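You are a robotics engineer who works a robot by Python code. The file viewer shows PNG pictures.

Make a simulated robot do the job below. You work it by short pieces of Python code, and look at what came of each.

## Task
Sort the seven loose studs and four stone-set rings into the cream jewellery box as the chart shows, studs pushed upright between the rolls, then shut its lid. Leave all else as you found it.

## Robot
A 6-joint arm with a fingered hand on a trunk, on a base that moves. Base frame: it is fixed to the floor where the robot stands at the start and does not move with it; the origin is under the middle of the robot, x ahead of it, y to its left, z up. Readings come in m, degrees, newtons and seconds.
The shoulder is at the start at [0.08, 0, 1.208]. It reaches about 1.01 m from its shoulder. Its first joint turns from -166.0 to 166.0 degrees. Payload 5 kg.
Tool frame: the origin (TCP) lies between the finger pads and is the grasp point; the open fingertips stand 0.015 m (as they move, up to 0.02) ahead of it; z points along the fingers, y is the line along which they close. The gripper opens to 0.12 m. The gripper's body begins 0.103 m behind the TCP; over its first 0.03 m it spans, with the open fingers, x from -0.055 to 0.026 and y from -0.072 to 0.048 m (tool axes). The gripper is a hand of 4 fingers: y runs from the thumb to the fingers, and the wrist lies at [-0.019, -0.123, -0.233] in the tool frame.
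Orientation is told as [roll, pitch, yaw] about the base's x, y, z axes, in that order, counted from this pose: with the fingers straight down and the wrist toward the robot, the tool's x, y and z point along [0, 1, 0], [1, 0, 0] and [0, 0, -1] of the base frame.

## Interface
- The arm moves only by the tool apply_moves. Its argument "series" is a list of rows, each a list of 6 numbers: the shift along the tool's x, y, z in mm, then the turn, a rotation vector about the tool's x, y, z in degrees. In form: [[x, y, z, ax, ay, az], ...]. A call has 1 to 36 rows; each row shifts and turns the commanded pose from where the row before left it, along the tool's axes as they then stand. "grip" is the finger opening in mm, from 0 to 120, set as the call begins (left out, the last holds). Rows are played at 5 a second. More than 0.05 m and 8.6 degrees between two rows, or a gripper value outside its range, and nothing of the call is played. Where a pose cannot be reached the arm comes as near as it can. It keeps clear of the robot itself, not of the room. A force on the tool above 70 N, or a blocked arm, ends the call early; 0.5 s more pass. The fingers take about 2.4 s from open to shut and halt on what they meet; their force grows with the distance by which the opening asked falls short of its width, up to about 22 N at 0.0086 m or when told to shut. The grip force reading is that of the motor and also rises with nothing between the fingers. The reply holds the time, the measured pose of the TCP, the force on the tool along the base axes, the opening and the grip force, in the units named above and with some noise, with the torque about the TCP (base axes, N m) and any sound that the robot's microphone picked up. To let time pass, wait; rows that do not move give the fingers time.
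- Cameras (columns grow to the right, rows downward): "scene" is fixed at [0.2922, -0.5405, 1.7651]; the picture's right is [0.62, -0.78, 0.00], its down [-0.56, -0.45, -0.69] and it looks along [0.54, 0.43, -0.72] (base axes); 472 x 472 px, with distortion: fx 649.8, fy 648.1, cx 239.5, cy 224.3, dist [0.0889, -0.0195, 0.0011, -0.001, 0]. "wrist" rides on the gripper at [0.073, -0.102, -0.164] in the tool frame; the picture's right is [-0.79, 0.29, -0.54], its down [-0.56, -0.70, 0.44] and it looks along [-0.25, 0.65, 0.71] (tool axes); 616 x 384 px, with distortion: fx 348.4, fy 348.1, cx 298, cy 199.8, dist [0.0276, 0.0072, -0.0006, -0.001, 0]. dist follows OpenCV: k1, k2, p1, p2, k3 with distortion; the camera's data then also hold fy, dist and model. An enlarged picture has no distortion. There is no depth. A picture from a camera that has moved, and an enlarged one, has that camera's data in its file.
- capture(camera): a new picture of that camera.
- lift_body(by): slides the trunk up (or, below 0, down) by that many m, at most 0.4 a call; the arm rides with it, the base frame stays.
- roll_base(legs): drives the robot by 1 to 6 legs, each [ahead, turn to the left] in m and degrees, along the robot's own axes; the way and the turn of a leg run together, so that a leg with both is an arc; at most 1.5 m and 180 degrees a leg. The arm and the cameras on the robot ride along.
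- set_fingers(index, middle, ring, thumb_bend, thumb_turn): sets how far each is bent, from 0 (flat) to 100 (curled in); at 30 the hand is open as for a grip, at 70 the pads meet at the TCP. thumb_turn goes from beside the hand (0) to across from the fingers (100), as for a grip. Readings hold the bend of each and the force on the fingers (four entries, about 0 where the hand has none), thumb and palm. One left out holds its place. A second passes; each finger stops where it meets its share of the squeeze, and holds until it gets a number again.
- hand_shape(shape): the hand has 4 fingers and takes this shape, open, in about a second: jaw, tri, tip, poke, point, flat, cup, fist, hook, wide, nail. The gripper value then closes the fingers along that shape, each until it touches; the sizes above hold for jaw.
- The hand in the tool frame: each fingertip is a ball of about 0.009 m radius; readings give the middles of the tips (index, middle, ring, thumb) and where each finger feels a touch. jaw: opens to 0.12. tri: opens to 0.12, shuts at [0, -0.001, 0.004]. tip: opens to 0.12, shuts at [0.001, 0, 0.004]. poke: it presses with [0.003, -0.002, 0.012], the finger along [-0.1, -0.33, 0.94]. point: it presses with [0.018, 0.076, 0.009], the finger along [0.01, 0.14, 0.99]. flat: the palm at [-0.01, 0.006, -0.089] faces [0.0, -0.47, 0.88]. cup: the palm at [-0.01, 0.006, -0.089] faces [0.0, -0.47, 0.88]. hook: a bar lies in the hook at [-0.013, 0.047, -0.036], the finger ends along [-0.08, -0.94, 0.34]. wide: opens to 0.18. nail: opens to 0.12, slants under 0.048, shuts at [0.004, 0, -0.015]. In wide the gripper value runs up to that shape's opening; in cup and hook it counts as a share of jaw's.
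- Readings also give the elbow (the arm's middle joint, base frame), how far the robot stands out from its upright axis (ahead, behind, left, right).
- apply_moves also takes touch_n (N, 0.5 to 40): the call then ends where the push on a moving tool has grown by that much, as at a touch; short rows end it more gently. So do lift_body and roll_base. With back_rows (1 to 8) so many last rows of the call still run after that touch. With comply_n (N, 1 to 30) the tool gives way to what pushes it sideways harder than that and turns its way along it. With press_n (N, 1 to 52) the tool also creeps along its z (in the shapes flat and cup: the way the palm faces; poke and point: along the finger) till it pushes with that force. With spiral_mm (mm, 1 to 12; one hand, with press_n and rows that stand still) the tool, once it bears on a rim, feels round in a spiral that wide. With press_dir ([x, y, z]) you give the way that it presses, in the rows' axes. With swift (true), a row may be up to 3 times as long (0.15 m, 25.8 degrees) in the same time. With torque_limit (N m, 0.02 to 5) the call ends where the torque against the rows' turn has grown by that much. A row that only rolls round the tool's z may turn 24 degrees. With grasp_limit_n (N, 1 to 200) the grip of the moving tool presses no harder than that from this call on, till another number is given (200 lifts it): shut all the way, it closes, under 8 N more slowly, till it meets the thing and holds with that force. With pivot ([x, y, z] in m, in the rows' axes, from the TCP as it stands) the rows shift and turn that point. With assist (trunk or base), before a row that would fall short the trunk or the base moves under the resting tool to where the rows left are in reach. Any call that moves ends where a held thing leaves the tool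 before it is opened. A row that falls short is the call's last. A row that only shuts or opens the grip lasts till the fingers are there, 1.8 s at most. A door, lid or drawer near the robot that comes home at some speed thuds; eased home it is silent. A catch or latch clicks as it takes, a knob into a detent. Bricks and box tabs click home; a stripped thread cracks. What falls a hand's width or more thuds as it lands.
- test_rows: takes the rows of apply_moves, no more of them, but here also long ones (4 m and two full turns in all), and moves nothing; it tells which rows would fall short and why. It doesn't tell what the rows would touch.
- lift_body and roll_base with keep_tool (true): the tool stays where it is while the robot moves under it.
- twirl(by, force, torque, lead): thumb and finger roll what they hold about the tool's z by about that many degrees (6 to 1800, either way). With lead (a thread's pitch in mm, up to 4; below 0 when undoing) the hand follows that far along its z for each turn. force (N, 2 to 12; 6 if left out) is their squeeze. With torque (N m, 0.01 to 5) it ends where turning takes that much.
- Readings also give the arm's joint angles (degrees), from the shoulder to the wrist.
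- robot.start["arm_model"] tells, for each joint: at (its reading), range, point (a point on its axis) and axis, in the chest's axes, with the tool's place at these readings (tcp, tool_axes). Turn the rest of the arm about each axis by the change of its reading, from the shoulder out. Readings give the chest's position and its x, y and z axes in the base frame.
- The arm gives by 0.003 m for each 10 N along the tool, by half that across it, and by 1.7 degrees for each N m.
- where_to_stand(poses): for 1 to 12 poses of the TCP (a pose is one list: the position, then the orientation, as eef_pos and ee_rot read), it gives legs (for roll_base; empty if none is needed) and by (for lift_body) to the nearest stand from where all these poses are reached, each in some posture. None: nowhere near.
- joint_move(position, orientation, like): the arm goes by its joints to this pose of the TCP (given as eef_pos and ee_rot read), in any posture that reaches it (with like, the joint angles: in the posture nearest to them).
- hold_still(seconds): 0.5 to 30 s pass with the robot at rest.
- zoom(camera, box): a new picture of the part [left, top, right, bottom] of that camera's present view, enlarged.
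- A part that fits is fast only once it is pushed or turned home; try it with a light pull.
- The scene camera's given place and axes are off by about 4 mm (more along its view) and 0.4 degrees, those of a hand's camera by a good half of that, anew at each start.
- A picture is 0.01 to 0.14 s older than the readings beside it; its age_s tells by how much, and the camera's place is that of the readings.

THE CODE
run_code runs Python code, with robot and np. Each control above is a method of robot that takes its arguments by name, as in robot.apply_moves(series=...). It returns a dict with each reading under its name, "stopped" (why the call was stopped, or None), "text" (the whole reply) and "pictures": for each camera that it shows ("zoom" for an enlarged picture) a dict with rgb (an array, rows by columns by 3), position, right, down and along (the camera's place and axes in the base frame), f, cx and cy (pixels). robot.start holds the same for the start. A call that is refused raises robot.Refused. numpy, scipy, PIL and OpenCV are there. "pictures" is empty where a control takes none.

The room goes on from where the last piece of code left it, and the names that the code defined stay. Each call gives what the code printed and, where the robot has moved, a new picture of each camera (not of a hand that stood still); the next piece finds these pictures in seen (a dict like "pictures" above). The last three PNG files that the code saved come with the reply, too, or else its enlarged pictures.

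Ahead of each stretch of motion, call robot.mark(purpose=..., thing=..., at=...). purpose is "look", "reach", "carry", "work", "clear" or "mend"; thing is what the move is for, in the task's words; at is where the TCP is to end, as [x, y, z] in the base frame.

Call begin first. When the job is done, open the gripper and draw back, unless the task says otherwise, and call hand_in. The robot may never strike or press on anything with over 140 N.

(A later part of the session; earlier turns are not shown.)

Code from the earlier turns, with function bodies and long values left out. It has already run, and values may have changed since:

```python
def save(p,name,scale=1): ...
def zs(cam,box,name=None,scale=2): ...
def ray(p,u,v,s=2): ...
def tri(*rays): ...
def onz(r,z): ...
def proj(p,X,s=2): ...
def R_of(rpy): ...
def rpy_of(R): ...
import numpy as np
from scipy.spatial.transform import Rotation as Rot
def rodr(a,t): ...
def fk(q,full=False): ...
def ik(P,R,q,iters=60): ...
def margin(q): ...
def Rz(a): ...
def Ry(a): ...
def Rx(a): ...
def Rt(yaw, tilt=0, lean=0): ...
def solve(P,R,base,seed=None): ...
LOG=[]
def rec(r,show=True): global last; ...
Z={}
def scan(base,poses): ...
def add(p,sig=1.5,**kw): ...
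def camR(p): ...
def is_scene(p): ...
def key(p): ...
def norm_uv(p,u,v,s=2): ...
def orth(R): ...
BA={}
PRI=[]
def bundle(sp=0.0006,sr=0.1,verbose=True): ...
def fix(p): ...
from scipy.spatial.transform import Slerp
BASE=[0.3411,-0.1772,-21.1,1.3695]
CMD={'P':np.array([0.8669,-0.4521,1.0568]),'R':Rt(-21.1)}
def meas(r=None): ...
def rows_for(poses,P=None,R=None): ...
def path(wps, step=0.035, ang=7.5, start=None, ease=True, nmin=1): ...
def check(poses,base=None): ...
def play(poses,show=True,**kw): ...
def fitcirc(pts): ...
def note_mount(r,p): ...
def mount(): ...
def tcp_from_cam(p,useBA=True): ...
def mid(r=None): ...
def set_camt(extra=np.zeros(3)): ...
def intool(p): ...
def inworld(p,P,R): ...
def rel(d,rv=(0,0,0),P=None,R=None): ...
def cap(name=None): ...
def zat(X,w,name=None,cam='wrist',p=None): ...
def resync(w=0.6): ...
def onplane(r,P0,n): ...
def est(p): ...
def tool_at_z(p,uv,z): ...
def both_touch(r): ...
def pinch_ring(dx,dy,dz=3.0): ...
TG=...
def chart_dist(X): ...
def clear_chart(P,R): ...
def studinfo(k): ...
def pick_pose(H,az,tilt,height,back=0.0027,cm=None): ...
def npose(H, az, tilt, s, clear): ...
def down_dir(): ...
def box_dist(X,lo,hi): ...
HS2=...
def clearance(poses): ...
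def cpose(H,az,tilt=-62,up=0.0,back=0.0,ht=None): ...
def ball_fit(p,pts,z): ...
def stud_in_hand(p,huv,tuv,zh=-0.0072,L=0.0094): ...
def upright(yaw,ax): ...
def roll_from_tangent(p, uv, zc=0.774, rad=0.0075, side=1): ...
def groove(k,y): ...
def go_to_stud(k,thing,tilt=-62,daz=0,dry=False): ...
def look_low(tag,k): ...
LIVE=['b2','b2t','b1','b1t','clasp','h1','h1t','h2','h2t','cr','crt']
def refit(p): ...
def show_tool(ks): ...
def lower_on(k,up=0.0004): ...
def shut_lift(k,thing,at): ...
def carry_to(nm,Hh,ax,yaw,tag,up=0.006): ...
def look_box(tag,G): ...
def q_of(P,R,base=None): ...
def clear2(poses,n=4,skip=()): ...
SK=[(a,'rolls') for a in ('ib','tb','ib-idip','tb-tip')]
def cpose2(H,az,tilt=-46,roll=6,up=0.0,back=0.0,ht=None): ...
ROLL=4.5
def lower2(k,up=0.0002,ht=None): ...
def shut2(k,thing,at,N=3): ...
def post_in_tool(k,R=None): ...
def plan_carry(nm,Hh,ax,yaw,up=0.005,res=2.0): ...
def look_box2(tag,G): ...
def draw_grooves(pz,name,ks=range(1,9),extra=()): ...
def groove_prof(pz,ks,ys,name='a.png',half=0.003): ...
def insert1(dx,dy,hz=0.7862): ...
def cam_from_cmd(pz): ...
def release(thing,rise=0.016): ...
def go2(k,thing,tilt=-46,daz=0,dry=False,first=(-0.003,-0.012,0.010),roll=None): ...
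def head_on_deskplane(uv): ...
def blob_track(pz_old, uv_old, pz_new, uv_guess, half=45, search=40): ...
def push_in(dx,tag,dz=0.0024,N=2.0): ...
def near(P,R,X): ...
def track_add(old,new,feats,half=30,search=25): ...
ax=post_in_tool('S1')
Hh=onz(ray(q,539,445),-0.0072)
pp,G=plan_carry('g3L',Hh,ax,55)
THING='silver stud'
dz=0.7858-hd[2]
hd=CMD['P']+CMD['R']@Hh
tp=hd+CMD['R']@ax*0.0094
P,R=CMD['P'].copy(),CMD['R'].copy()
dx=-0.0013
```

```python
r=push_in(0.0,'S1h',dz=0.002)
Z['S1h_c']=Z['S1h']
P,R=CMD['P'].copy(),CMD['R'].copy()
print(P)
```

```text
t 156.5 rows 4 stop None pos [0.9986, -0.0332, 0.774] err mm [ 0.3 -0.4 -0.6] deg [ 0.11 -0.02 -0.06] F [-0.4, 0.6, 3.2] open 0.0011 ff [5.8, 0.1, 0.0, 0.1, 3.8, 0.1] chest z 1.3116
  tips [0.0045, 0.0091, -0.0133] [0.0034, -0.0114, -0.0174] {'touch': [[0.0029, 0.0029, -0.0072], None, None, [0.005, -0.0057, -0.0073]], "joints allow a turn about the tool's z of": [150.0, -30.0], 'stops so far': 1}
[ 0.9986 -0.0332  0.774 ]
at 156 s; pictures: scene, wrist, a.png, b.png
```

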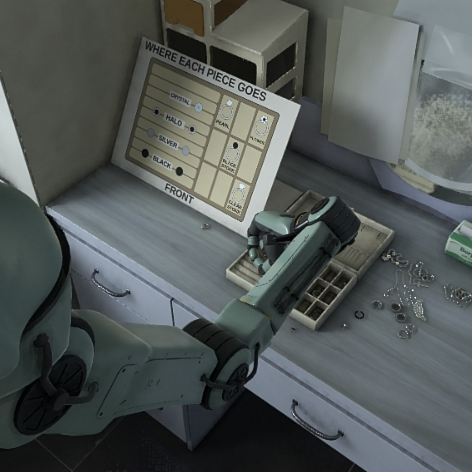

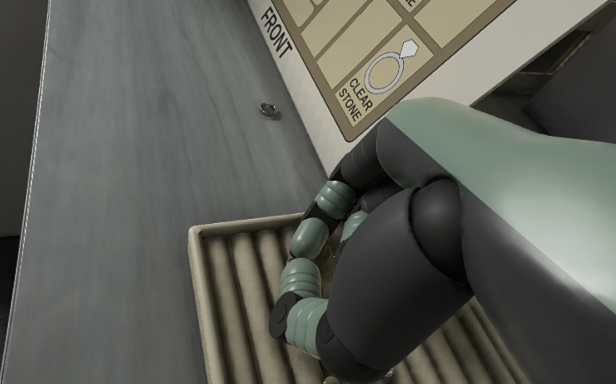

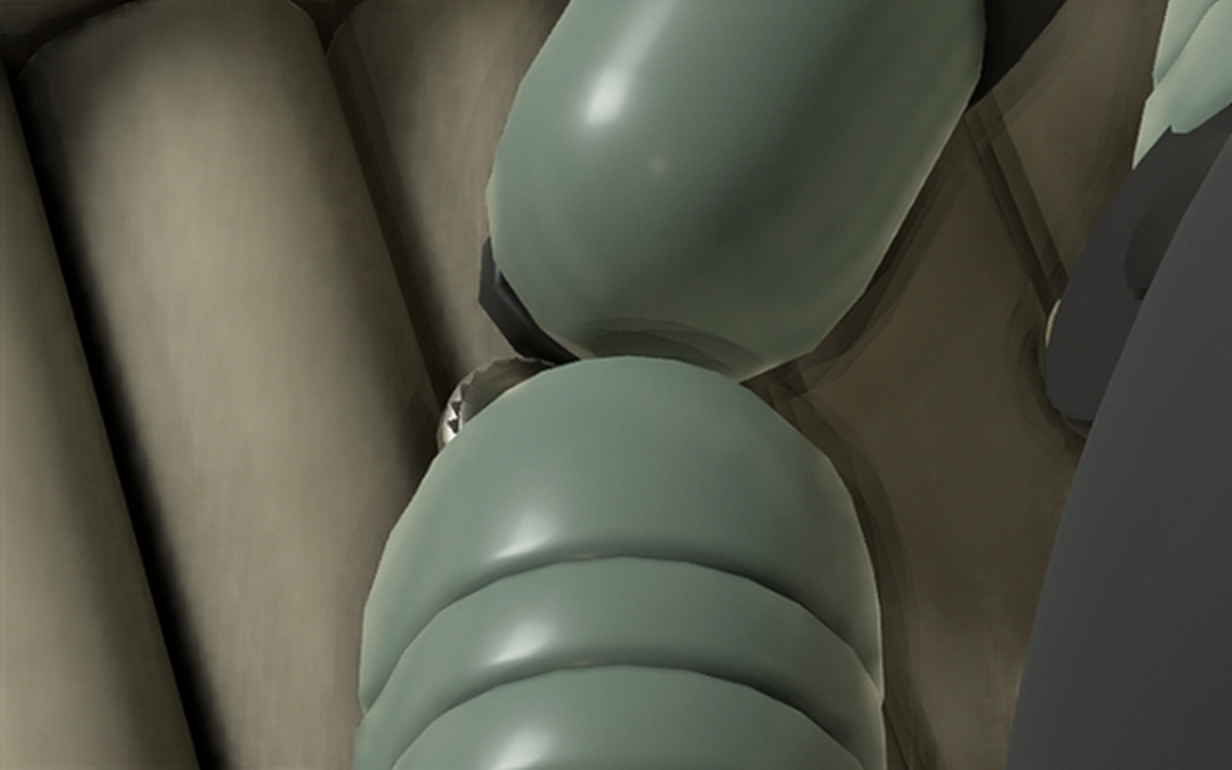

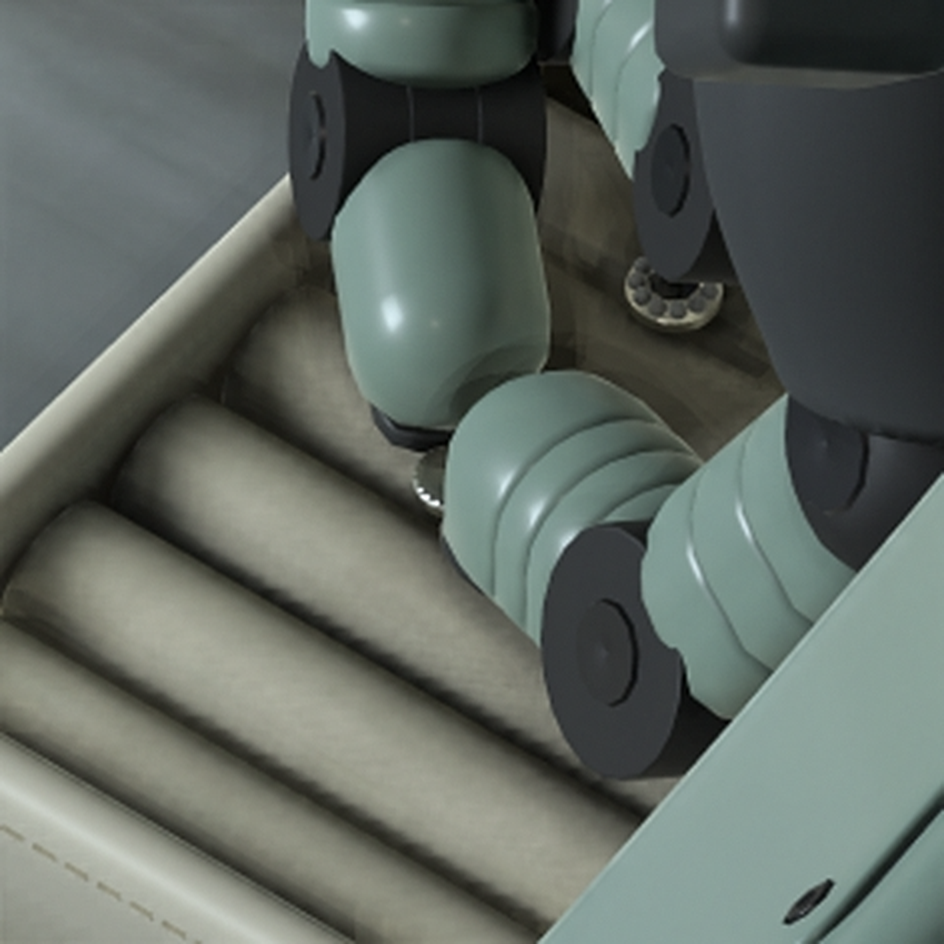

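```python
resync(0.5)
P,R=CMD['P'].copy(),CMD['R'].copy()
xh=R[:,0].copy();xh[2]=0;xh/=np.linalg.norm(xh)
robot.mark(purpose='clear',thing='silver stud',at=[round(float(v),4) for v in P+[0,0,0.006]])
r=play([(P+[0,0,dz],R) for dz in (0.0003,0.0006,0.0009,0.001,0.003,0.006)],grip=9);cap()
Z['S1i']=zs('wrist',[255,230,345,290],'a.png');Z['S1i_s']=zat(G+[0,0,0.006],40,'b.png',cam='scene')
print(proj(fix(Z['S1i_s']),G+[0,0,0.0007]),proj(fix(Z['S1i']),G+[0,0,0.0007]))
```

```text
t 159.0 rows 6 stop None pos [0.9983, -0.0326, 0.78] err mm [-0.2  0.4 -0.3] deg [-0.02  0.03 -0.04] F [-0.2, -0.9, 0.7] open 0.0094 ff [0.1, 0.1, 0.1, 0.0, 0.1, 0.1] chest z 1.3116
  tips [0.004, 0.0153, -0.0144] [0.0031, -0.0136, -0.0173] {"joints allow a turn about the tool's z of": [150.0, -30.0], 'stops so far': 1}
[468.8603 503.9996] [539.0385 550.2435]
at 159 s; pictures: scene, wrist, a.png, b.png
```

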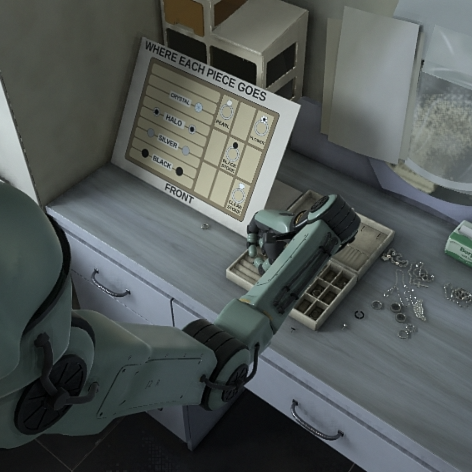

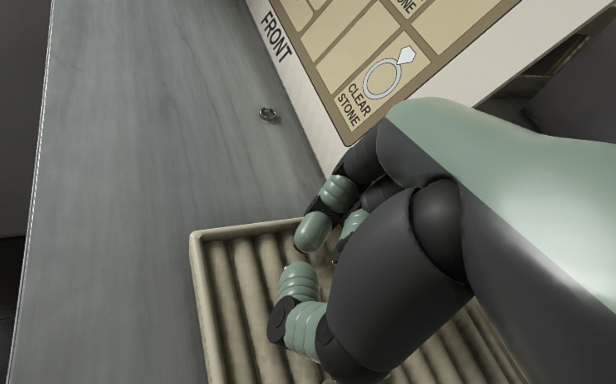

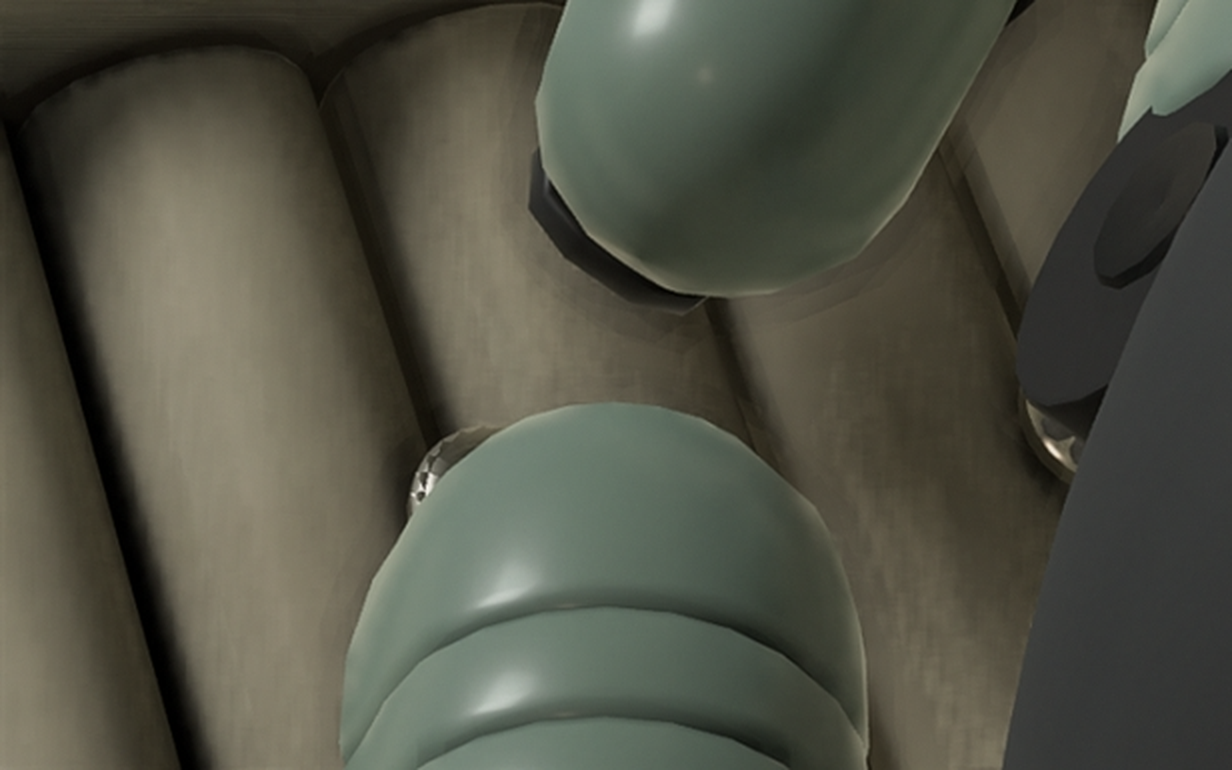

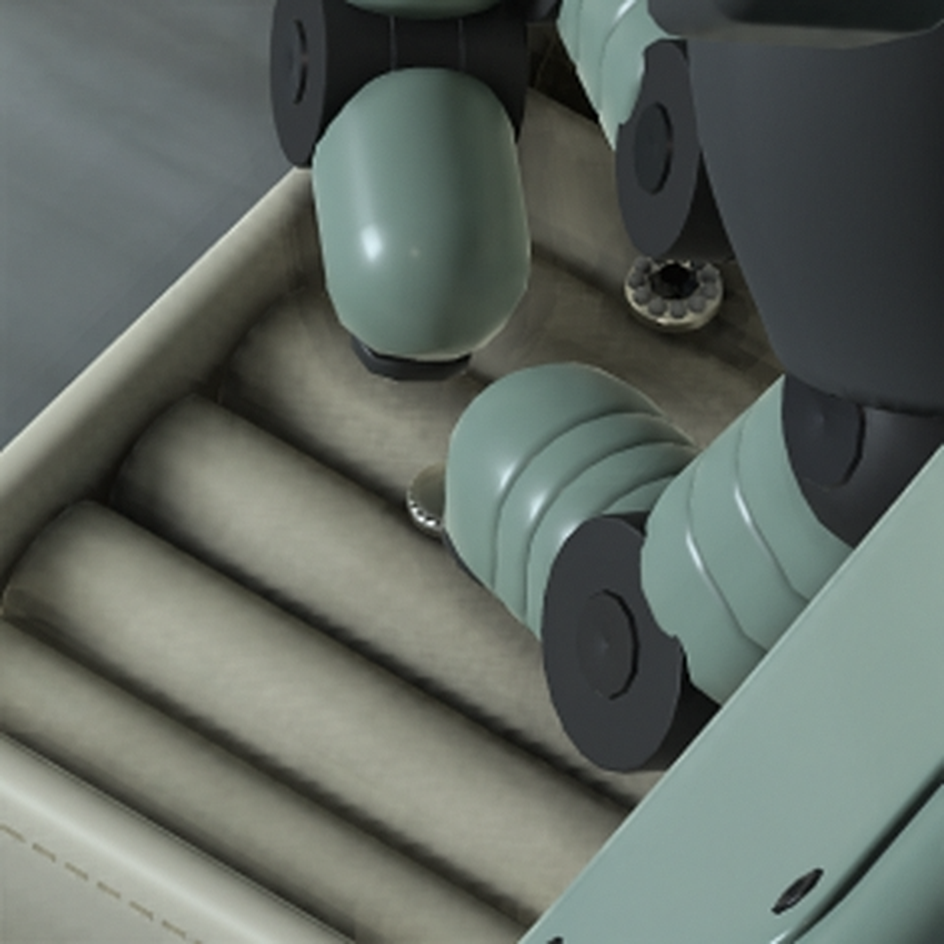

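```python
Hs=onz(ray(fix(Z['S1i_s']),457,499),0.7812);print(Hs)
P,R=CMD['P'].copy(),CMD['R'].copy()
tg=np.array([0.9965,Hs[1],0.7824])-R@[0.0005,-0.0013,-0.0058]
print(tg,tg-P,clear2([(tg,R)],3,SK))
robot.mark(purpose='work',thing='silver stud',at=[round(float(v),4) for v in tg])
a=np.r_[tg[:2],P[2]]
r=play([(P+(a-P)*f,R) for f in (0.3,0.7,1.0,1.0)]+[(a+(tg+[0,0,0.001]-a)*f,R) for f in (0.5,1.0)],grip=0)
P=CMD['P'].copy()
r=play([(P+[0,0,-0.001],R)]*6,press_n=5,press_dir=down_dir());cap()
Z['S1j']=zs('wrist',[255,230,345,290],'a.png');Z['S1j_s']=zat(G+[0,0,0.006],40,'b.png',cam='scene')
print(r['text'])
```

```text
[ 0.9963 -0.0316  0.7812]
[ 0.9961 -0.0297  0.7768] [-0.0024  0.0033 -0.0036] [('ib-idip/left', 3.8), ('ib/left', 4.0), ('idip/left', 7.5)]
t 160.6 rows 6 stop None pos [0.9962, -0.0309, 0.7771] err mm [ 0.1 -1.2 -0.7] deg [-0.02  0.03 -0.04] F [0.3, -0.2, -1.3] open 0.0 ff [0.1, 0.0, 0.1, 0.0, 0.1, 0.0] chest z 1.3116
  tips [0.0059, 0.0074, -0.0154] [0.0015, -0.0076, -0.0168] {"joints allow a turn about the tool's z of": [150.0, -30.0], 'stops so far': 1}
t 161.9 rows 6 stop None pos [0.9965, -0.0295, 0.7744] err mm [ 0.4  0.2 -2.4] deg [ 0.22 -0.14  0.06] F [0.5, -0.7, 5.5] open 0.0 ff [4.9, 0.1, 0.0, 0.0, 0.0, 0.0] chest z 1.3117
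  tips [0.0059, 0.0074, -0.0154] [0.0015, -0.0076, -0.0168] {'mean force': [-0.39, -0.68, 4.37], 'touch': [[0.002, 0.0303, -0.015], None, None, None], "joints allow a turn about the tool's z of": [150.0, -30.0], 'stops so far': 1}
clock: 161.9
eef_pos: [0.9965, -0.0295, 0.7744]
ee_rot: [19.1, -0.5, 54.9]
ft_force: [0.5, -0.7, 5.5]
mean force: [-0.39, -0.68, 4.37]
wrist_torque: [0.09, -0.08, 0.02]
opening: 0.0
finger_force: 2.6
shape: nail
bend: [76.0, 97.0, 99.0, 54.0, 100.0]
finger forces: [4.9, 0.1, 0.0, 0.0, 0.0, 0.0]
fingertips: [[0.0059, 0.0074, -0.0154], [-0.0113, -0.0041, -0.0627], [-0.033, -0.0069, -0.0722], [0.0015, -0.0076, -0.0168]]
touch: [[0.002, 0.0303, -0.015], -, -, -]
joint angles: [-23.0, 31.4, 0.0, 65.4, 40.1, -86.1, -45.6]
elbow: [0.6588, -0.1963, 0.9818]
joints allow a turn about the tool's z of: [150.0, -30.0]
trunk travel left (down, up): [-0.591, 0.249]
robot x, y, heading: [0.3411, -0.1768, -21.3]
stands out: [0.675, 0.296, 0.432, 0.338]
chest position: [0.3404, -0.1763, 1.3117]
chest axes: [[0.9334, -0.3587, 0.0004], [0.3587, 0.9334, 0.0003], [-0.0005, -0.0001, 1.0]]
stops so far: 1
at 162 s; pictures: scene, wrist, a.png, b.png
```

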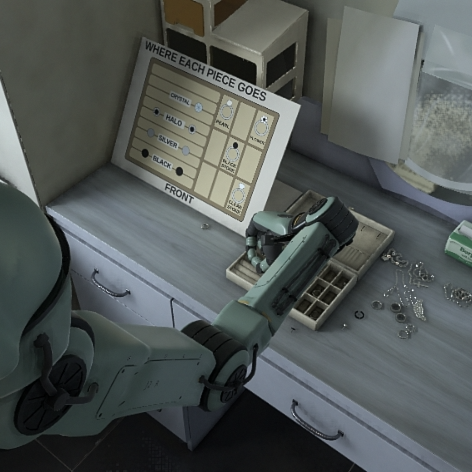

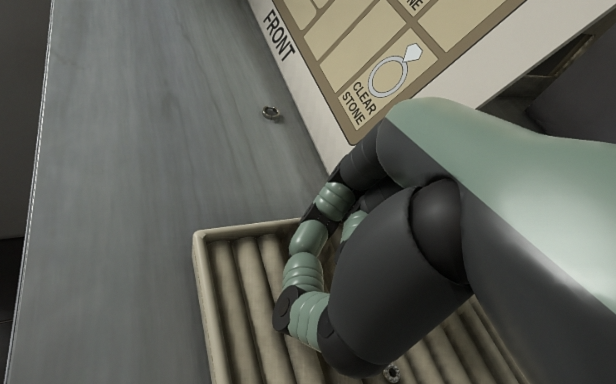

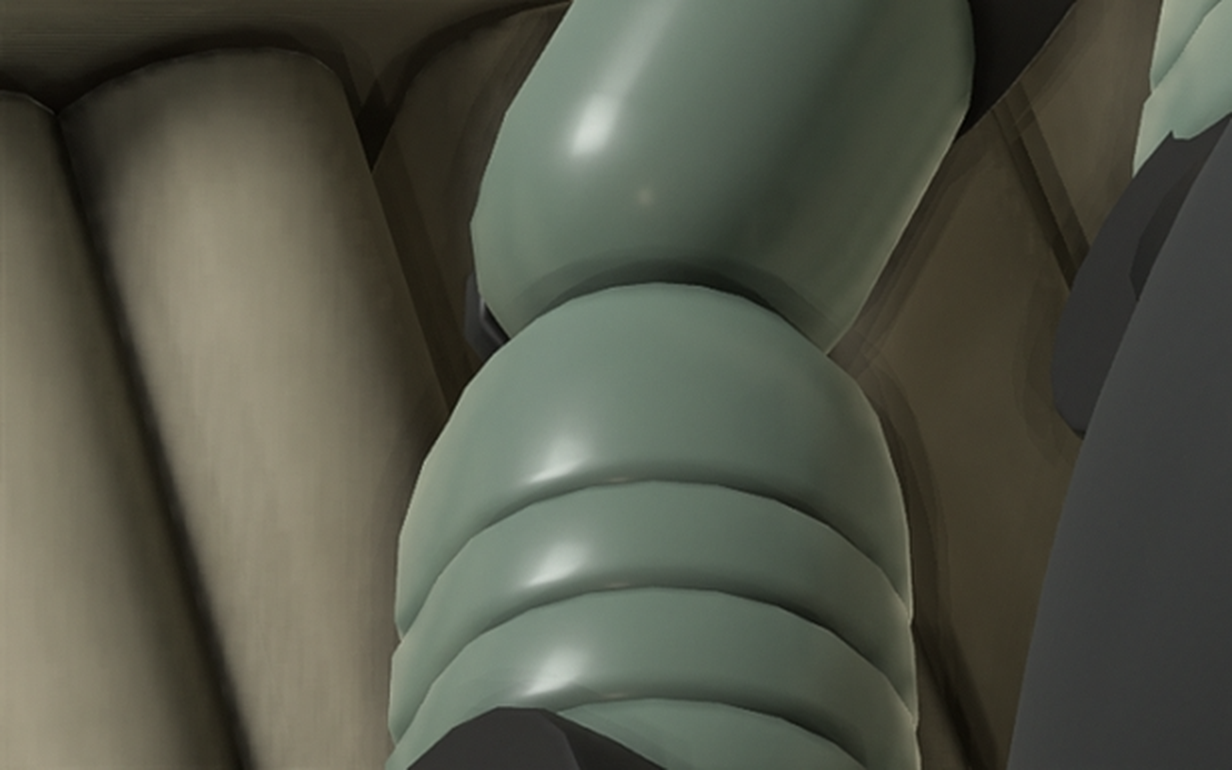

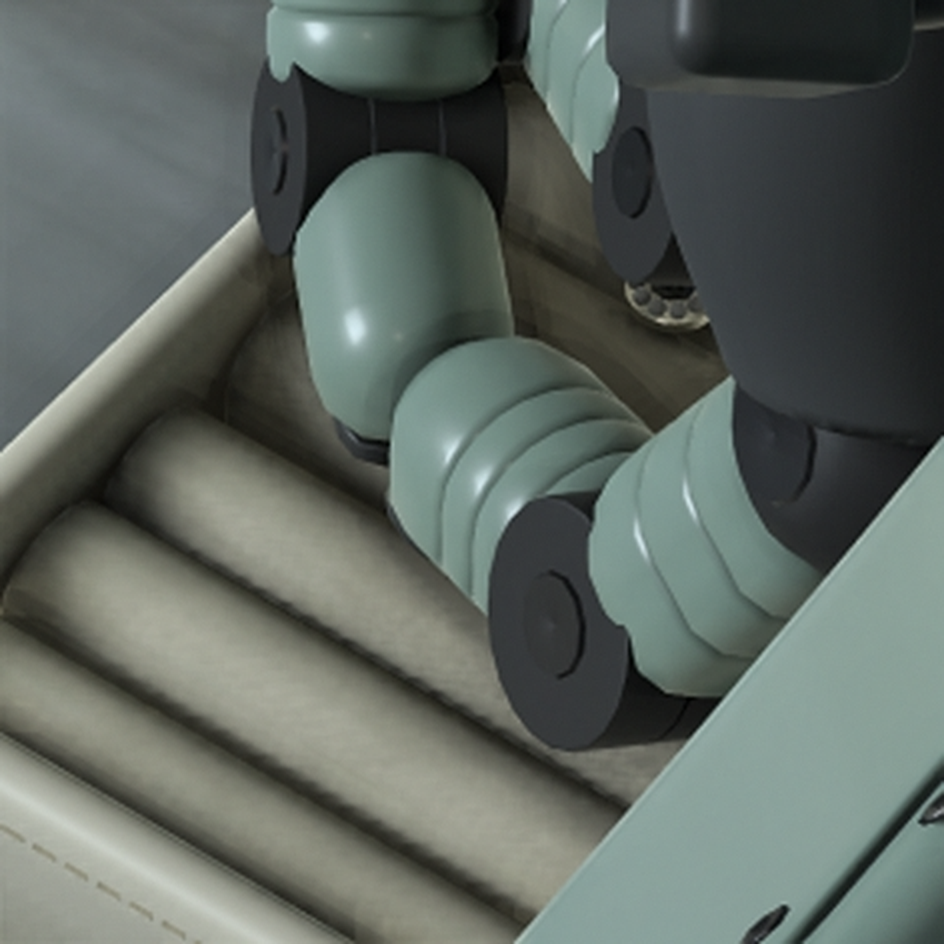

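```python
robot.mark(purpose='clear',thing='silver stud',at=[0.9965,-0.0295,0.815])
r=robot.lift_body(by=0.04);rec(r);BASE[3]=r['chest position'][2];print(BASE)
CMD['P'],CMD['R']=meas(r);cap();resync(0.6)
Z['S1k_s']=zat(G+[0,0,0.006],40,'b.png',cam='scene')
Z['S1k']=zat(G,130,'a.png')
print(proj(fix(Z['S1k_s']),Hs),proj(fix(Z['S1k']),Hs))
```

```text
t 163.0 stop None pos [0.9958, -0.0292, 0.8116] rot [19.1, -0.2, 54.8] F [1.8, 0.0, -0.1] open 0.0 ff [0.0, 0.0, 0.0, 0.0, 0.0, 0.1]
[0.3411, -0.1772, -21.1, 1.3519]
[457. 499.] [608.4576 370.1683]
at 163 s; pictures: scene, wrist, b.png, a.png
```

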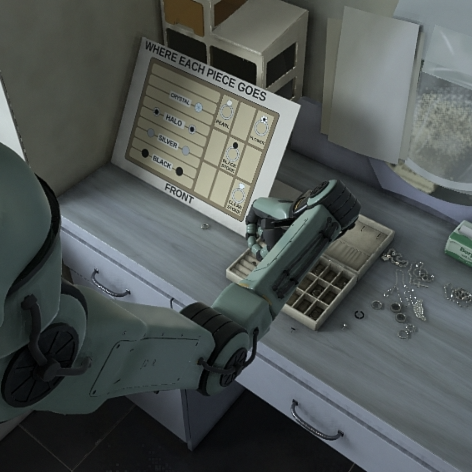

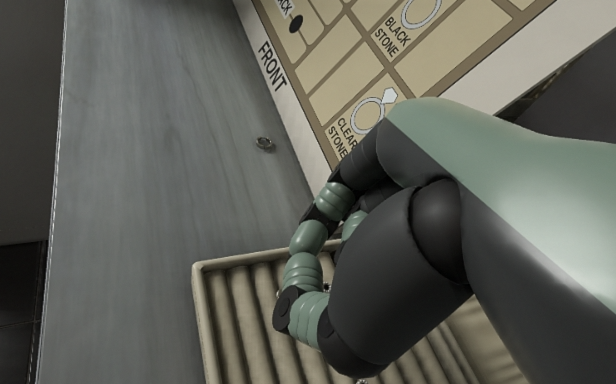

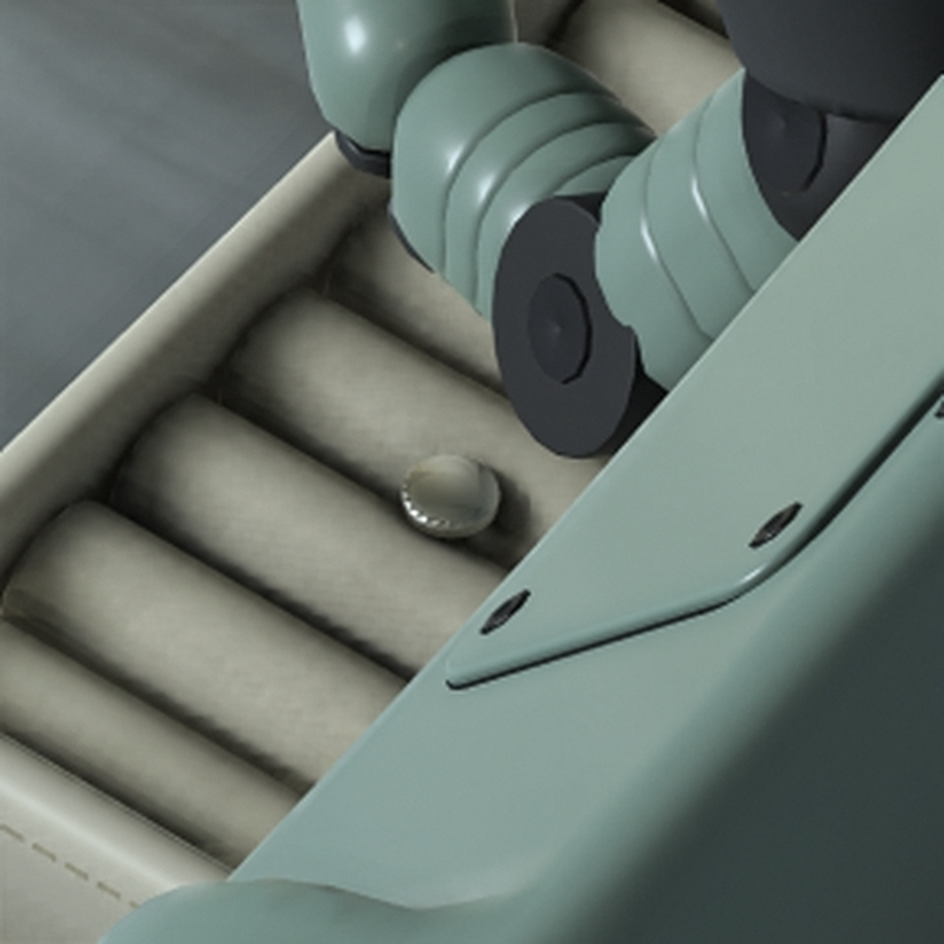

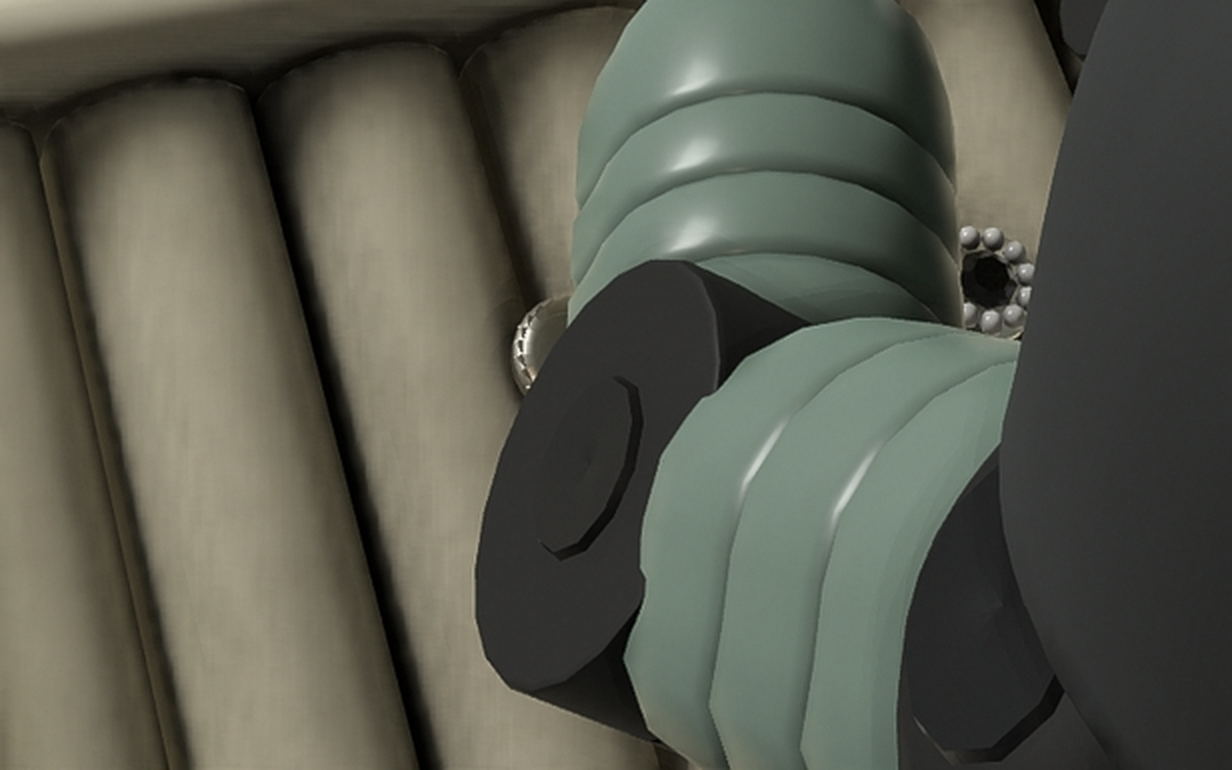

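```python
q=intool(Z['S1a_1'])
def onx(r,x):
    o,d=r;return o+d*(x-o[0])/d[0]
for x in (0.013,0.0145,0.016): print(x,'DIP',onx(ray(q,577,475),x),'PIP',onx(ray(q,724,255),x))
# scene picture with the pose of S1i
Pi,Ri=tcp_from_cam(Z['S1i'])
ps=fix(Z['S1i_s'])
def scene_ray_tool(p,uv,P,R):
    o,d=ray(p,*uv);return R.T@(o-P),R.T@d
Pi=np.array([0.9983,-0.0328,0.7803])
print('DIP tri',tri(ray(q,577,475),scene_ray_tool(ps,(296,62),Pi,Ri)))
qi=intool(Z['S1i'])
print('middle PIP cap',tri(ray(qi,1150,210),scene_ray_tool(ps,(654,150),Pi,Ri)))
q2=intool(Z['h2a_2'])
print('thumb IP cap',tri(ray(intool(Z['h1a_2']),908,375),scene_ray_tool(ps,(608,644),Pi,Ri)))
# index distal / middle phalanx outline (dorsal side) in the wrist picture
print('rim of DIP disc',[np.round(onx(ray(q,*uv),0.0145),4) for uv in [(533,532),(612,425),(545,500),(590,490)]])
```

```text
0.013 DIP [ 0.013   0.0327 -0.0214] PIP [ 0.013   0.0573 -0.0398]
0.0145 DIP [ 0.0145  0.0293 -0.025 ] PIP [ 0.0145  0.0533 -0.043 ]
0.016 DIP [ 0.016   0.0259 -0.0286] PIP [ 0.016   0.0493 -0.0461]
DIP tri (array([ 0.0098,  0.0394, -0.0137]), [0.43, 0.43])
middle PIP cap (array([-0.0034,  0.004 , -0.0383]), [0.17, 0.17])
thumb IP cap (array([ 0.011 , -0.0404, -0.0249]), [0.56, 0.56])
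rim of DIP disc [array([ 0.0145,  0.0241, -0.0188]), array([ 0.0145,  0.0344, -0.0295]), array([ 0.0145,  0.0291, -0.0188]), array([ 0.0145,  0.024 , -0.0299])]
at 163 s; pictures: none, as the robot has not moved
```

```python
HS2['idip']=((0.0045,0.032,-0.0232),0.0097);HS2['ipip']=((0.005,0.054,-0.042),0.0105);HS2['tip']=((0.002,-0.039,-0.0245),0.011)
HS2['mpip']=((-0.016,0.041,-0.036),0.0105)
HS2c=dict(HS2);HS2c.update(ib=((0.0052,0.0093,-0.0138),0.0088),idip=((0.0048,0.0283,-0.0235),0.0097),ipip=((0.005,0.05,-0.043),0.0105),tb=((0.003,-0.0113,-0.0168),0.0088),tip=((0.002,-0.035,-0.0245),0.011))
def clearc(poses,n=4,skip=()):
    global HS2
    o=HS2;HS2=HS2c
    try: return clear2(poses,n,skip)
    finally: HS2=o
print(studinfo('B2'),BA['X']['B2t'])
go2('B2','black stud',dry=True,first=(-0.01,-0.008,0.0))
P,R=cpose2(*studinfo('B2'),-46,4.5);print(q_of(P,R),clear2([(P,R)],5),near(P,R,BA['X']['b1']))
for nm,y in (('g1L',-0.033),('g1L',-0.037),('g1R',-0.095),('g1R',-0.092)):
    for yaw in (55,65,75,85):
        for tilt in (19.5,):
            R=Rt(yaw,tilt);P=np.array([groove(1,y),y,0.7835])-R@[0.0048,-0.0007,-0.0072]
            print(nm,y,yaw,(q_of(P,R) or (0,None))[1],'held',clearc([(P,R)],2,SK),'open',clear2([(P+[0,0,0.001],R)],2,SK))
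```

```text
(array([ 0.8941, -0.1129,  0.7645]), np.float64(54.270387328609026)) [ 0.8996 -0.1052  0.7644]
[ 0.8941 -0.1129  0.7645] 54.270387328609026 14 ('margin 6, max step 9', array([  -9.,   19.,   70.,   57., -109., -159.])) [('tb/desk', 8.3), ('ib/desk', 8.9), ('tb-tip/desk', 9.3), ('ib-idip/desk', 11.0), ('tip/desk', 11.4)]
([-9.0, 19.0, 69.0, 57.0, -108.0, -160.0], 7) [('tb/desk', 1.3), ('ib/desk', 1.9), ('tb-tip/desk', 2.3), ('ib-idip/desk', 4.0), ('tip/desk', 4.4)] [(23.9, 'tmcp'), (24.0, 'tip'), (45.4, 'tb')]
g1L -0.033 55 31 held [('tip/front', 1.3), ('tb-tip/front', 1.4)] open [('tb-tip/front', 0.8), ('tip/front', 1.9)]
g1L -0.033 65 27 held [('idip/left', 2.8), ('ib-idip/left', 3.4)] open [('ib-idip/left', 1.6), ('idip/left', 2.8)]
g1L -0.033 75 24 held [('ib-idip/left', 2.1), ('idip/left', 2.2)] open [('ib-idip/left', 0.7), ('idip/left', 2.8)]
g1L -0.033 85 23 held [('ib-idip/left', 1.2), ('idip/left', 2.2)] open [('ib-idip/left', 0.4), ('idip/left', 2.8)]
g1L -0.037 55 31 held [('tip/front', 1.3), ('tb-tip/front', 1.5)] open [('tb-tip/front', 0.8), ('tip/front', 1.9)]
g1L -0.037 65 27 held [('tip/front', 4.0), ('tb-tip/front', 4.6)] open [('tb-tip/front', 3.6), ('idip/left', 3.7)]
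g1L -0.037 75 24 held [('idip/left', 3.3), ('ib-idip/left', 4.9)] open [('ib-idip/left', 2.5), ('idip/left', 2.9)]
g1L -0.037 85 23 held [('idip/left', 2.7), ('ib-idip/left', 3.9)] open [('ib-idip/left', 1.6), ('idip/left', 2.8)]
g1R -0.095 55 27 held [('tip/front', 1.5), ('tb-tip/front', 1.9)] open [('tb-tip/front', 1.1), ('tip/front', 2.0)]
g1R -0.095 65 23 held [('tb-tip/cells', 2.8), ('tip/cells', 4.3)] open [('tb-tip/cells', 2.7), ('tb-tip/front', 4.1)]
g1R -0.095 75 21 held [('tb-tip/cells', 2.7), ('tip/cells', 4.3)] open [('tb-tip/cells', 2.5), ('tip/cells', 5.3)]
g1R -0.095 85 19 held [('tb-tip/cells', 2.8), ('tip/cells', 4.3)] open [('tb-tip/cells', 2.6), ('tip/cells', 5.3)]
g1R -0.092 55 27 held [('tip/front', 1.5), ('tb-tip/front', 1.8)] open [('tb-tip/front', 1.1), ('tip/front', 2.0)]
g1R -0.092 65 23 held [('tb-tip/cells', 3.5), ('tip/cells', 4.3)] open [('tb-tip/cells', 3.5), ('tb-tip/front', 4.1)]
g1R -0.092 75 21 held [('tb-tip/cells', 3.4), ('tip/cells', 4.3)] open [('tb-tip/cells', 3.5), ('tip/cells', 5.3)]
g1R -0.092 85 20 held [('tb-tip/cells', 3.5), ('tip/cells', 4.3)] open [('tb-tip/cells', 3.5), ('tip/cells', 5.3)]
at 163 s; pictures: none, as the robot has not moved
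```

```python
TG['g1L']=(1,-0.035);TG['g1R']=(1,-0.094)
LIVE[:]=['B2','B2t','b1','b1t','clasp','FLtop_in','chartcorner','S3R','H5L']
H,az=studinfo('B2')
tg,Rg=cpose2(H,az,-46,ROLL,up=0.007)
P,R=CMD['P'],CMD['R'];sl=Slerp([0,1],Rot.from_matrix([R,Rg]))
m=(P+tg)/2;m[2]=0.806;m2=tg+(P-tg)*0.08;m2[2]=0.786
pp=path([(m,sl(0.5).as_matrix()),(m2,sl(0.92).as_matrix()),(tg,Rg)],step=0.035,ang=7.5)
print(len(pp),check(pp),clear2(pp,6))
robot.mark(purpose='mend',thing='black stud',at=[round(float(v),4) for v in cpose2(H,az,-46,ROLL)[0]])
play(pp,grip=12);cap()
look_low('B2a','B2')
Z['B2a_s']=zs('scene',[220,220,380,380],'c.png')
```

```text
14 ('margin 6, max step 10', array([  -9.,   19.,   70.,   57., -109., -159.])) [('tb/desk', 8.3), ('ib/desk', 8.9), ('tb-tip/desk', 9.3), ('ib-idip/desk', 11.0), ('tip/desk', 11.4), ('tip/front', 12.2)]
t 166.1 rows 14 stop None pos [0.8996, -0.1082, 0.7699] err mm [ 0.8 -2.7 -0. ] deg [ 0.3  -0.2   0.09] F [0.9, -0.4, -0.1] open 0.0117 ff [0.1, 0.0, 0.1, 0.0, 0.0, 0.1] chest z 1.3519
  tips [0.0049, 0.0158, -0.0145] [0.0019, -0.016, -0.0172] {"joints allow a turn about the tool's z of": [140.0, -10.0], 'stops so far': 1}
B2a {'B2': (386, 361), 'B2t': (422, 479)}
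B2a_1 {'B2': (422, 760)}
B2a_2 {'B2t': (953, 50), 'b1': (579, 515), 'b1t': (533, 366), 'clasp': (1045, 563)}
at 166 s; pictures: scene, wrist, a.png, b.png, c.png
```

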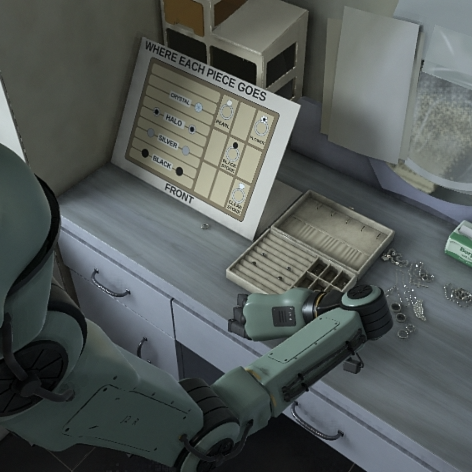

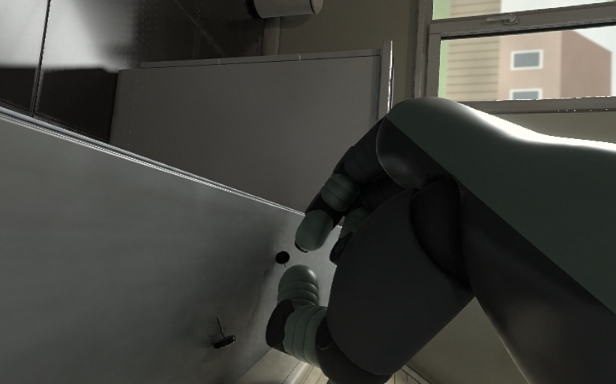

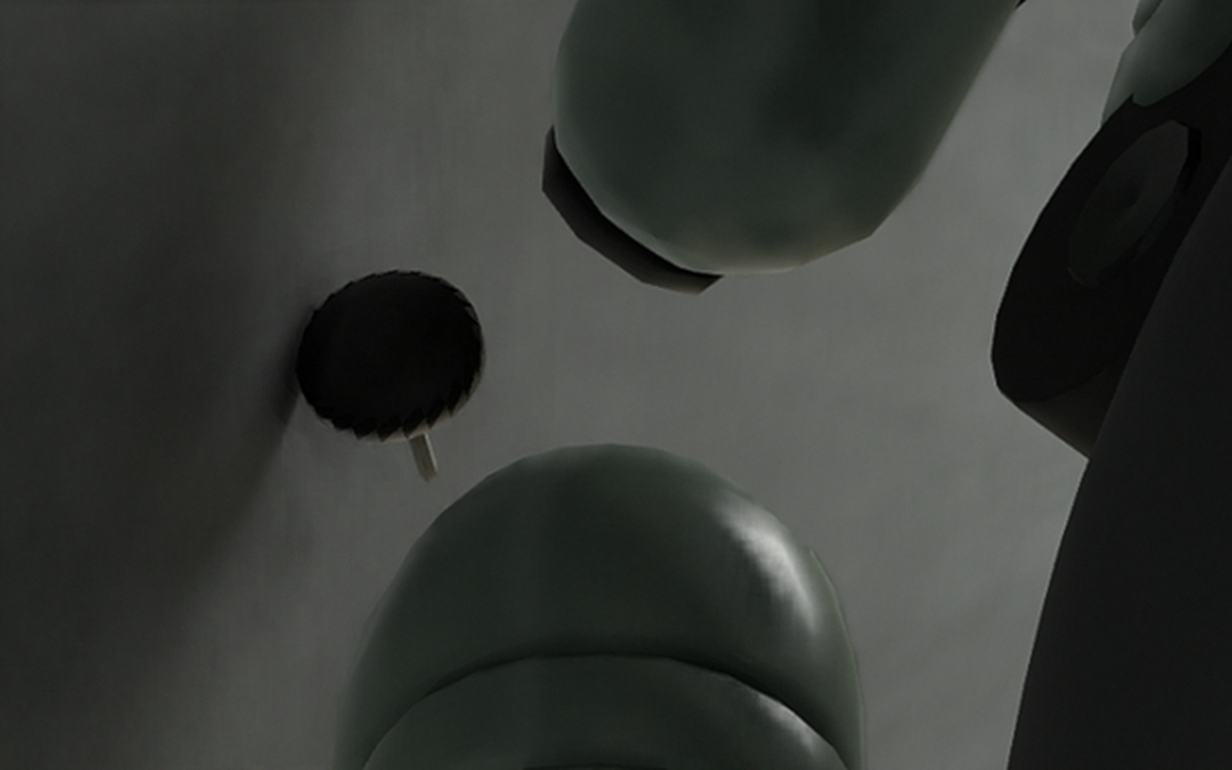

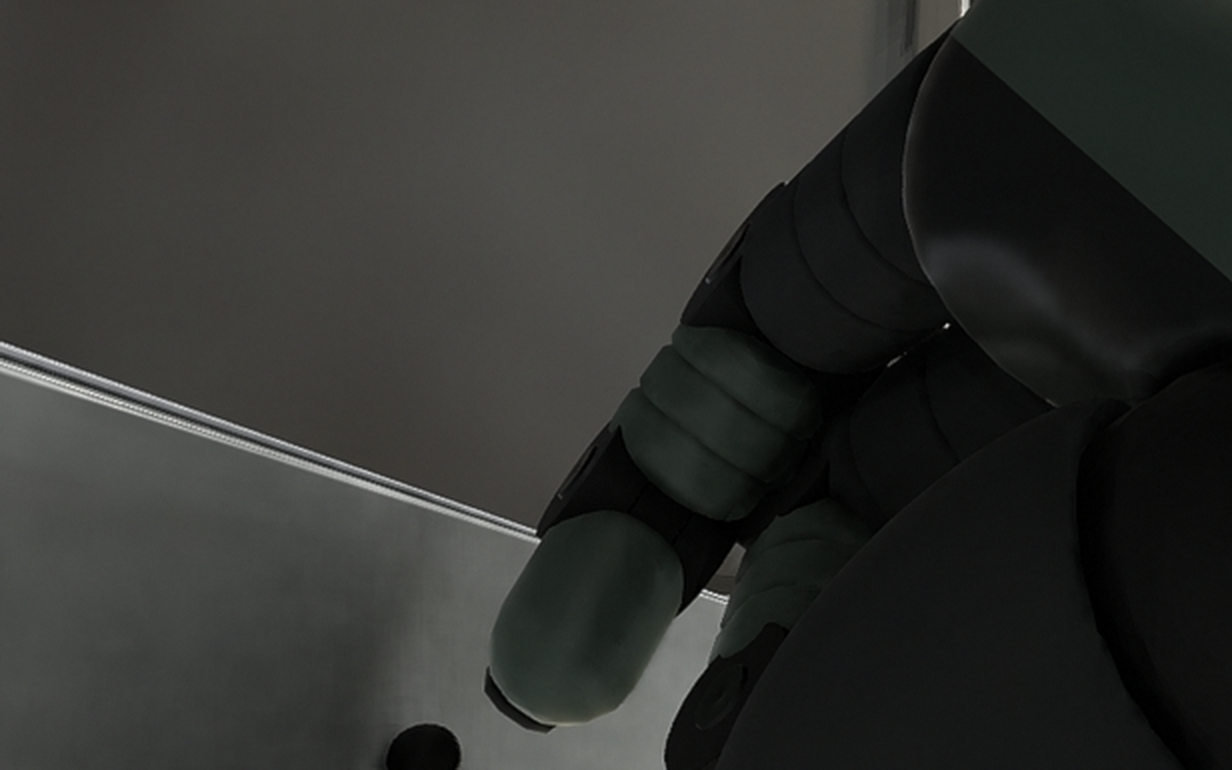

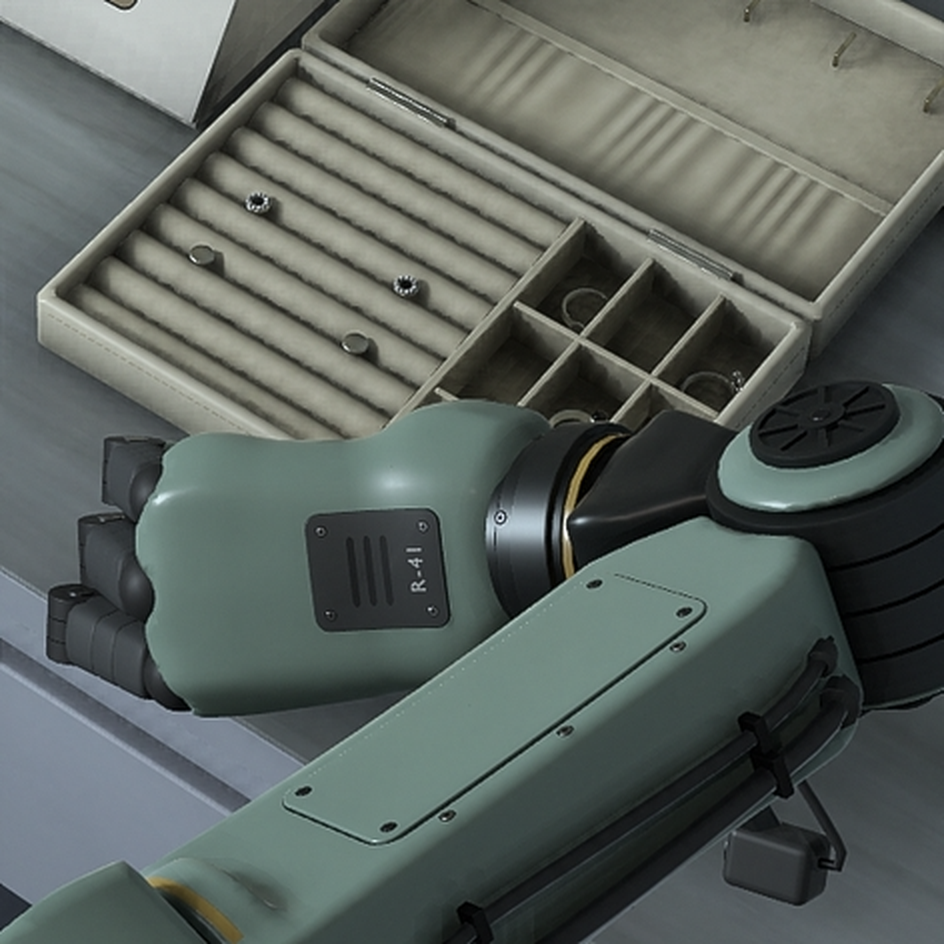

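```python
Z['B2a_4']=zs('wrist',[180,300,280,362],'a.png')
p=fix(Z['B2a_4']);print({f:np.round(proj(p,BA['X'][f])) for f in ['b1','b1t']})
```

```text
{'b1': array([544., 531.]), 'b1t': array([453., 232.])}
at 166 s; pictures: a.png
```

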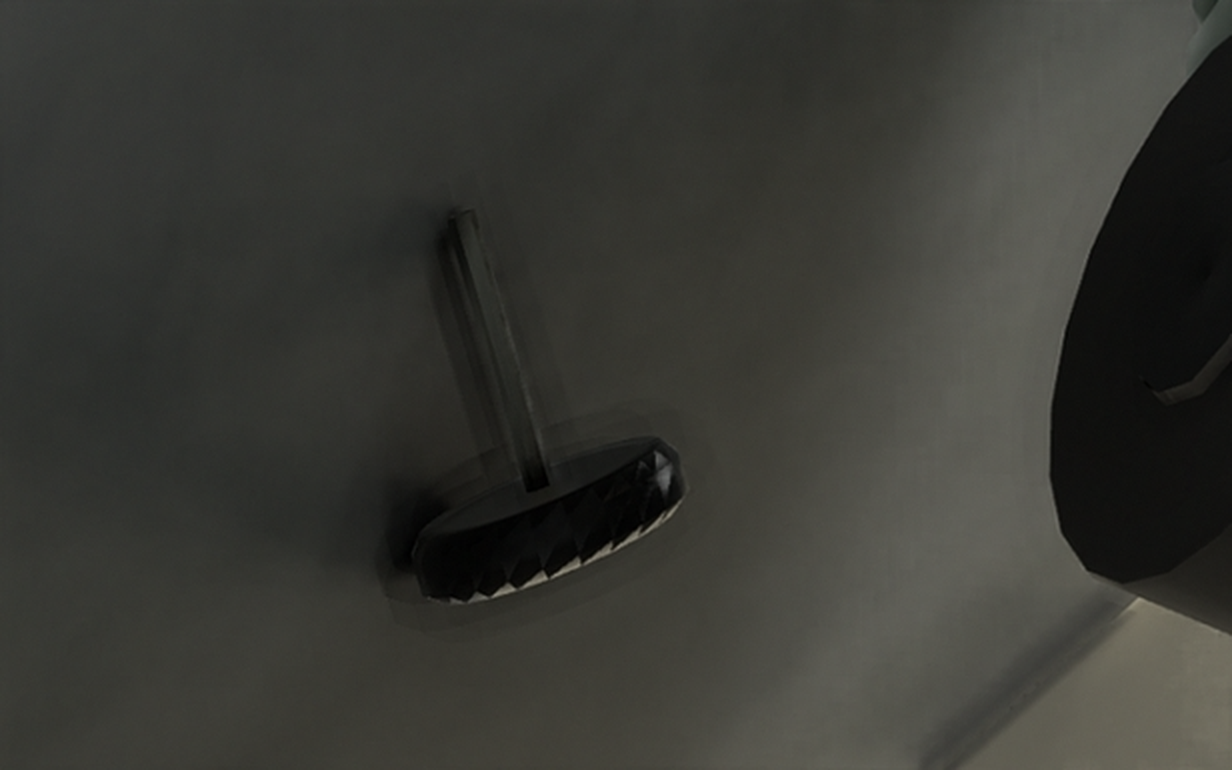

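```python
add(Z['B2a_4'],sig=4,b1=(550,520),b1t=(464,214))
add(Z['B2a'],sig=3,B2=(390,355),B2t=(429,476))
add(Z['B2a_s'],sig=1.5,S3L=(202,256),H5R=(405,286),S3R=(355,344),H5L=(258,203))
add(Z['S1k_s'],sig=3,S3L=(451,496))
PRI+= [('S3L',2,0.7812,0.0003),('H5R',2,0.7813,0.0003)]
refit(Z['B2a']);show_tool(['B2']);print(studinfo('B2'),BA['X']['B2t'],BA['X']['S3L'],BA['X']['H5R'])
p=fix(Z['B2a']);print('expected width px',0.0084/((BA['X']['B2']-p['position'])@p['along'])*p['f']*2)
HT2=np.array([0.0048,-0.0007,-0.0073])
tg=BA['X']['B2']-CMD['R']@HT2;print('move',(tg-CMD['P'])*1e3,'rpy',rpy_of(CMD['R']))
```

```text
['rms 0.5146141405896515']
pose [ 0.9016 -0.1066  0.7701] [-46.4  -4.2 142.7] noise [-0.13  0.28 -0.25  0.02 -0.02 -0.02]
B2 [ 0.8941 -0.1129  0.7645] [ 0.0107  0.0017 -0.003 ]
index ball height 0.017677123106564663
(array([ 0.8941, -0.1129,  0.7645]), np.float64(53.94792799226977)) [ 0.8996 -0.1052  0.7644] [ 0.9962 -0.0309  0.7812] [ 1.0276 -0.0929  0.7813]
expected width px 190.27867487427864
move [-2.9327  1.0203 -7.0768] rpy [-46.3688  -4.1888 142.7187]
at 166 s; pictures: none, as the robot has not moved
```

```python
Pc,Rc=CMD['P'].copy(),CMD['R'].copy();d=BA['X']['B2']-Rc@HT2-Pc
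r=play([(Pc+d*[f,f,g],Rc) for f,g in ((0.8,0.3),(1,0.65),(1,0.92),(1,1),(1,1))]);cap()
Z['B2b']=zs('wrist',[255,230,345,290],'a.png');Z['B2b_4']=zs('wrist',[190,300,290,362],'b.png')
print('aim',proj(intool(Z['B2b']),HT2))
track_add('B2a_4','B2b_4',['b1'],half=150,search=60)
```

```text
t 167.2 rows 5 stop None pos [0.8971, -0.1051, 0.763] err mm [-1.5  0.5  0. ] deg [-0.24  0.45 -0.08] F [-0.3, -1.1, 0.2] open 0.0117 ff [0.0, 0.0, 0.0, 0.0, 0.1, 0.0] chest z 1.3519
  tips [0.0049, 0.0158, -0.0145] [0.0019, -0.016, -0.0172] {"joints allow a turn about the tool's z of": [140.0, -10.0], 'stops so far': 1}
aim [532.6012 439.4682]
B2b_4 {'b1': (667, 620, 0.6)}
at 167 s; pictures: scene, wrist, a.png, b.png
```

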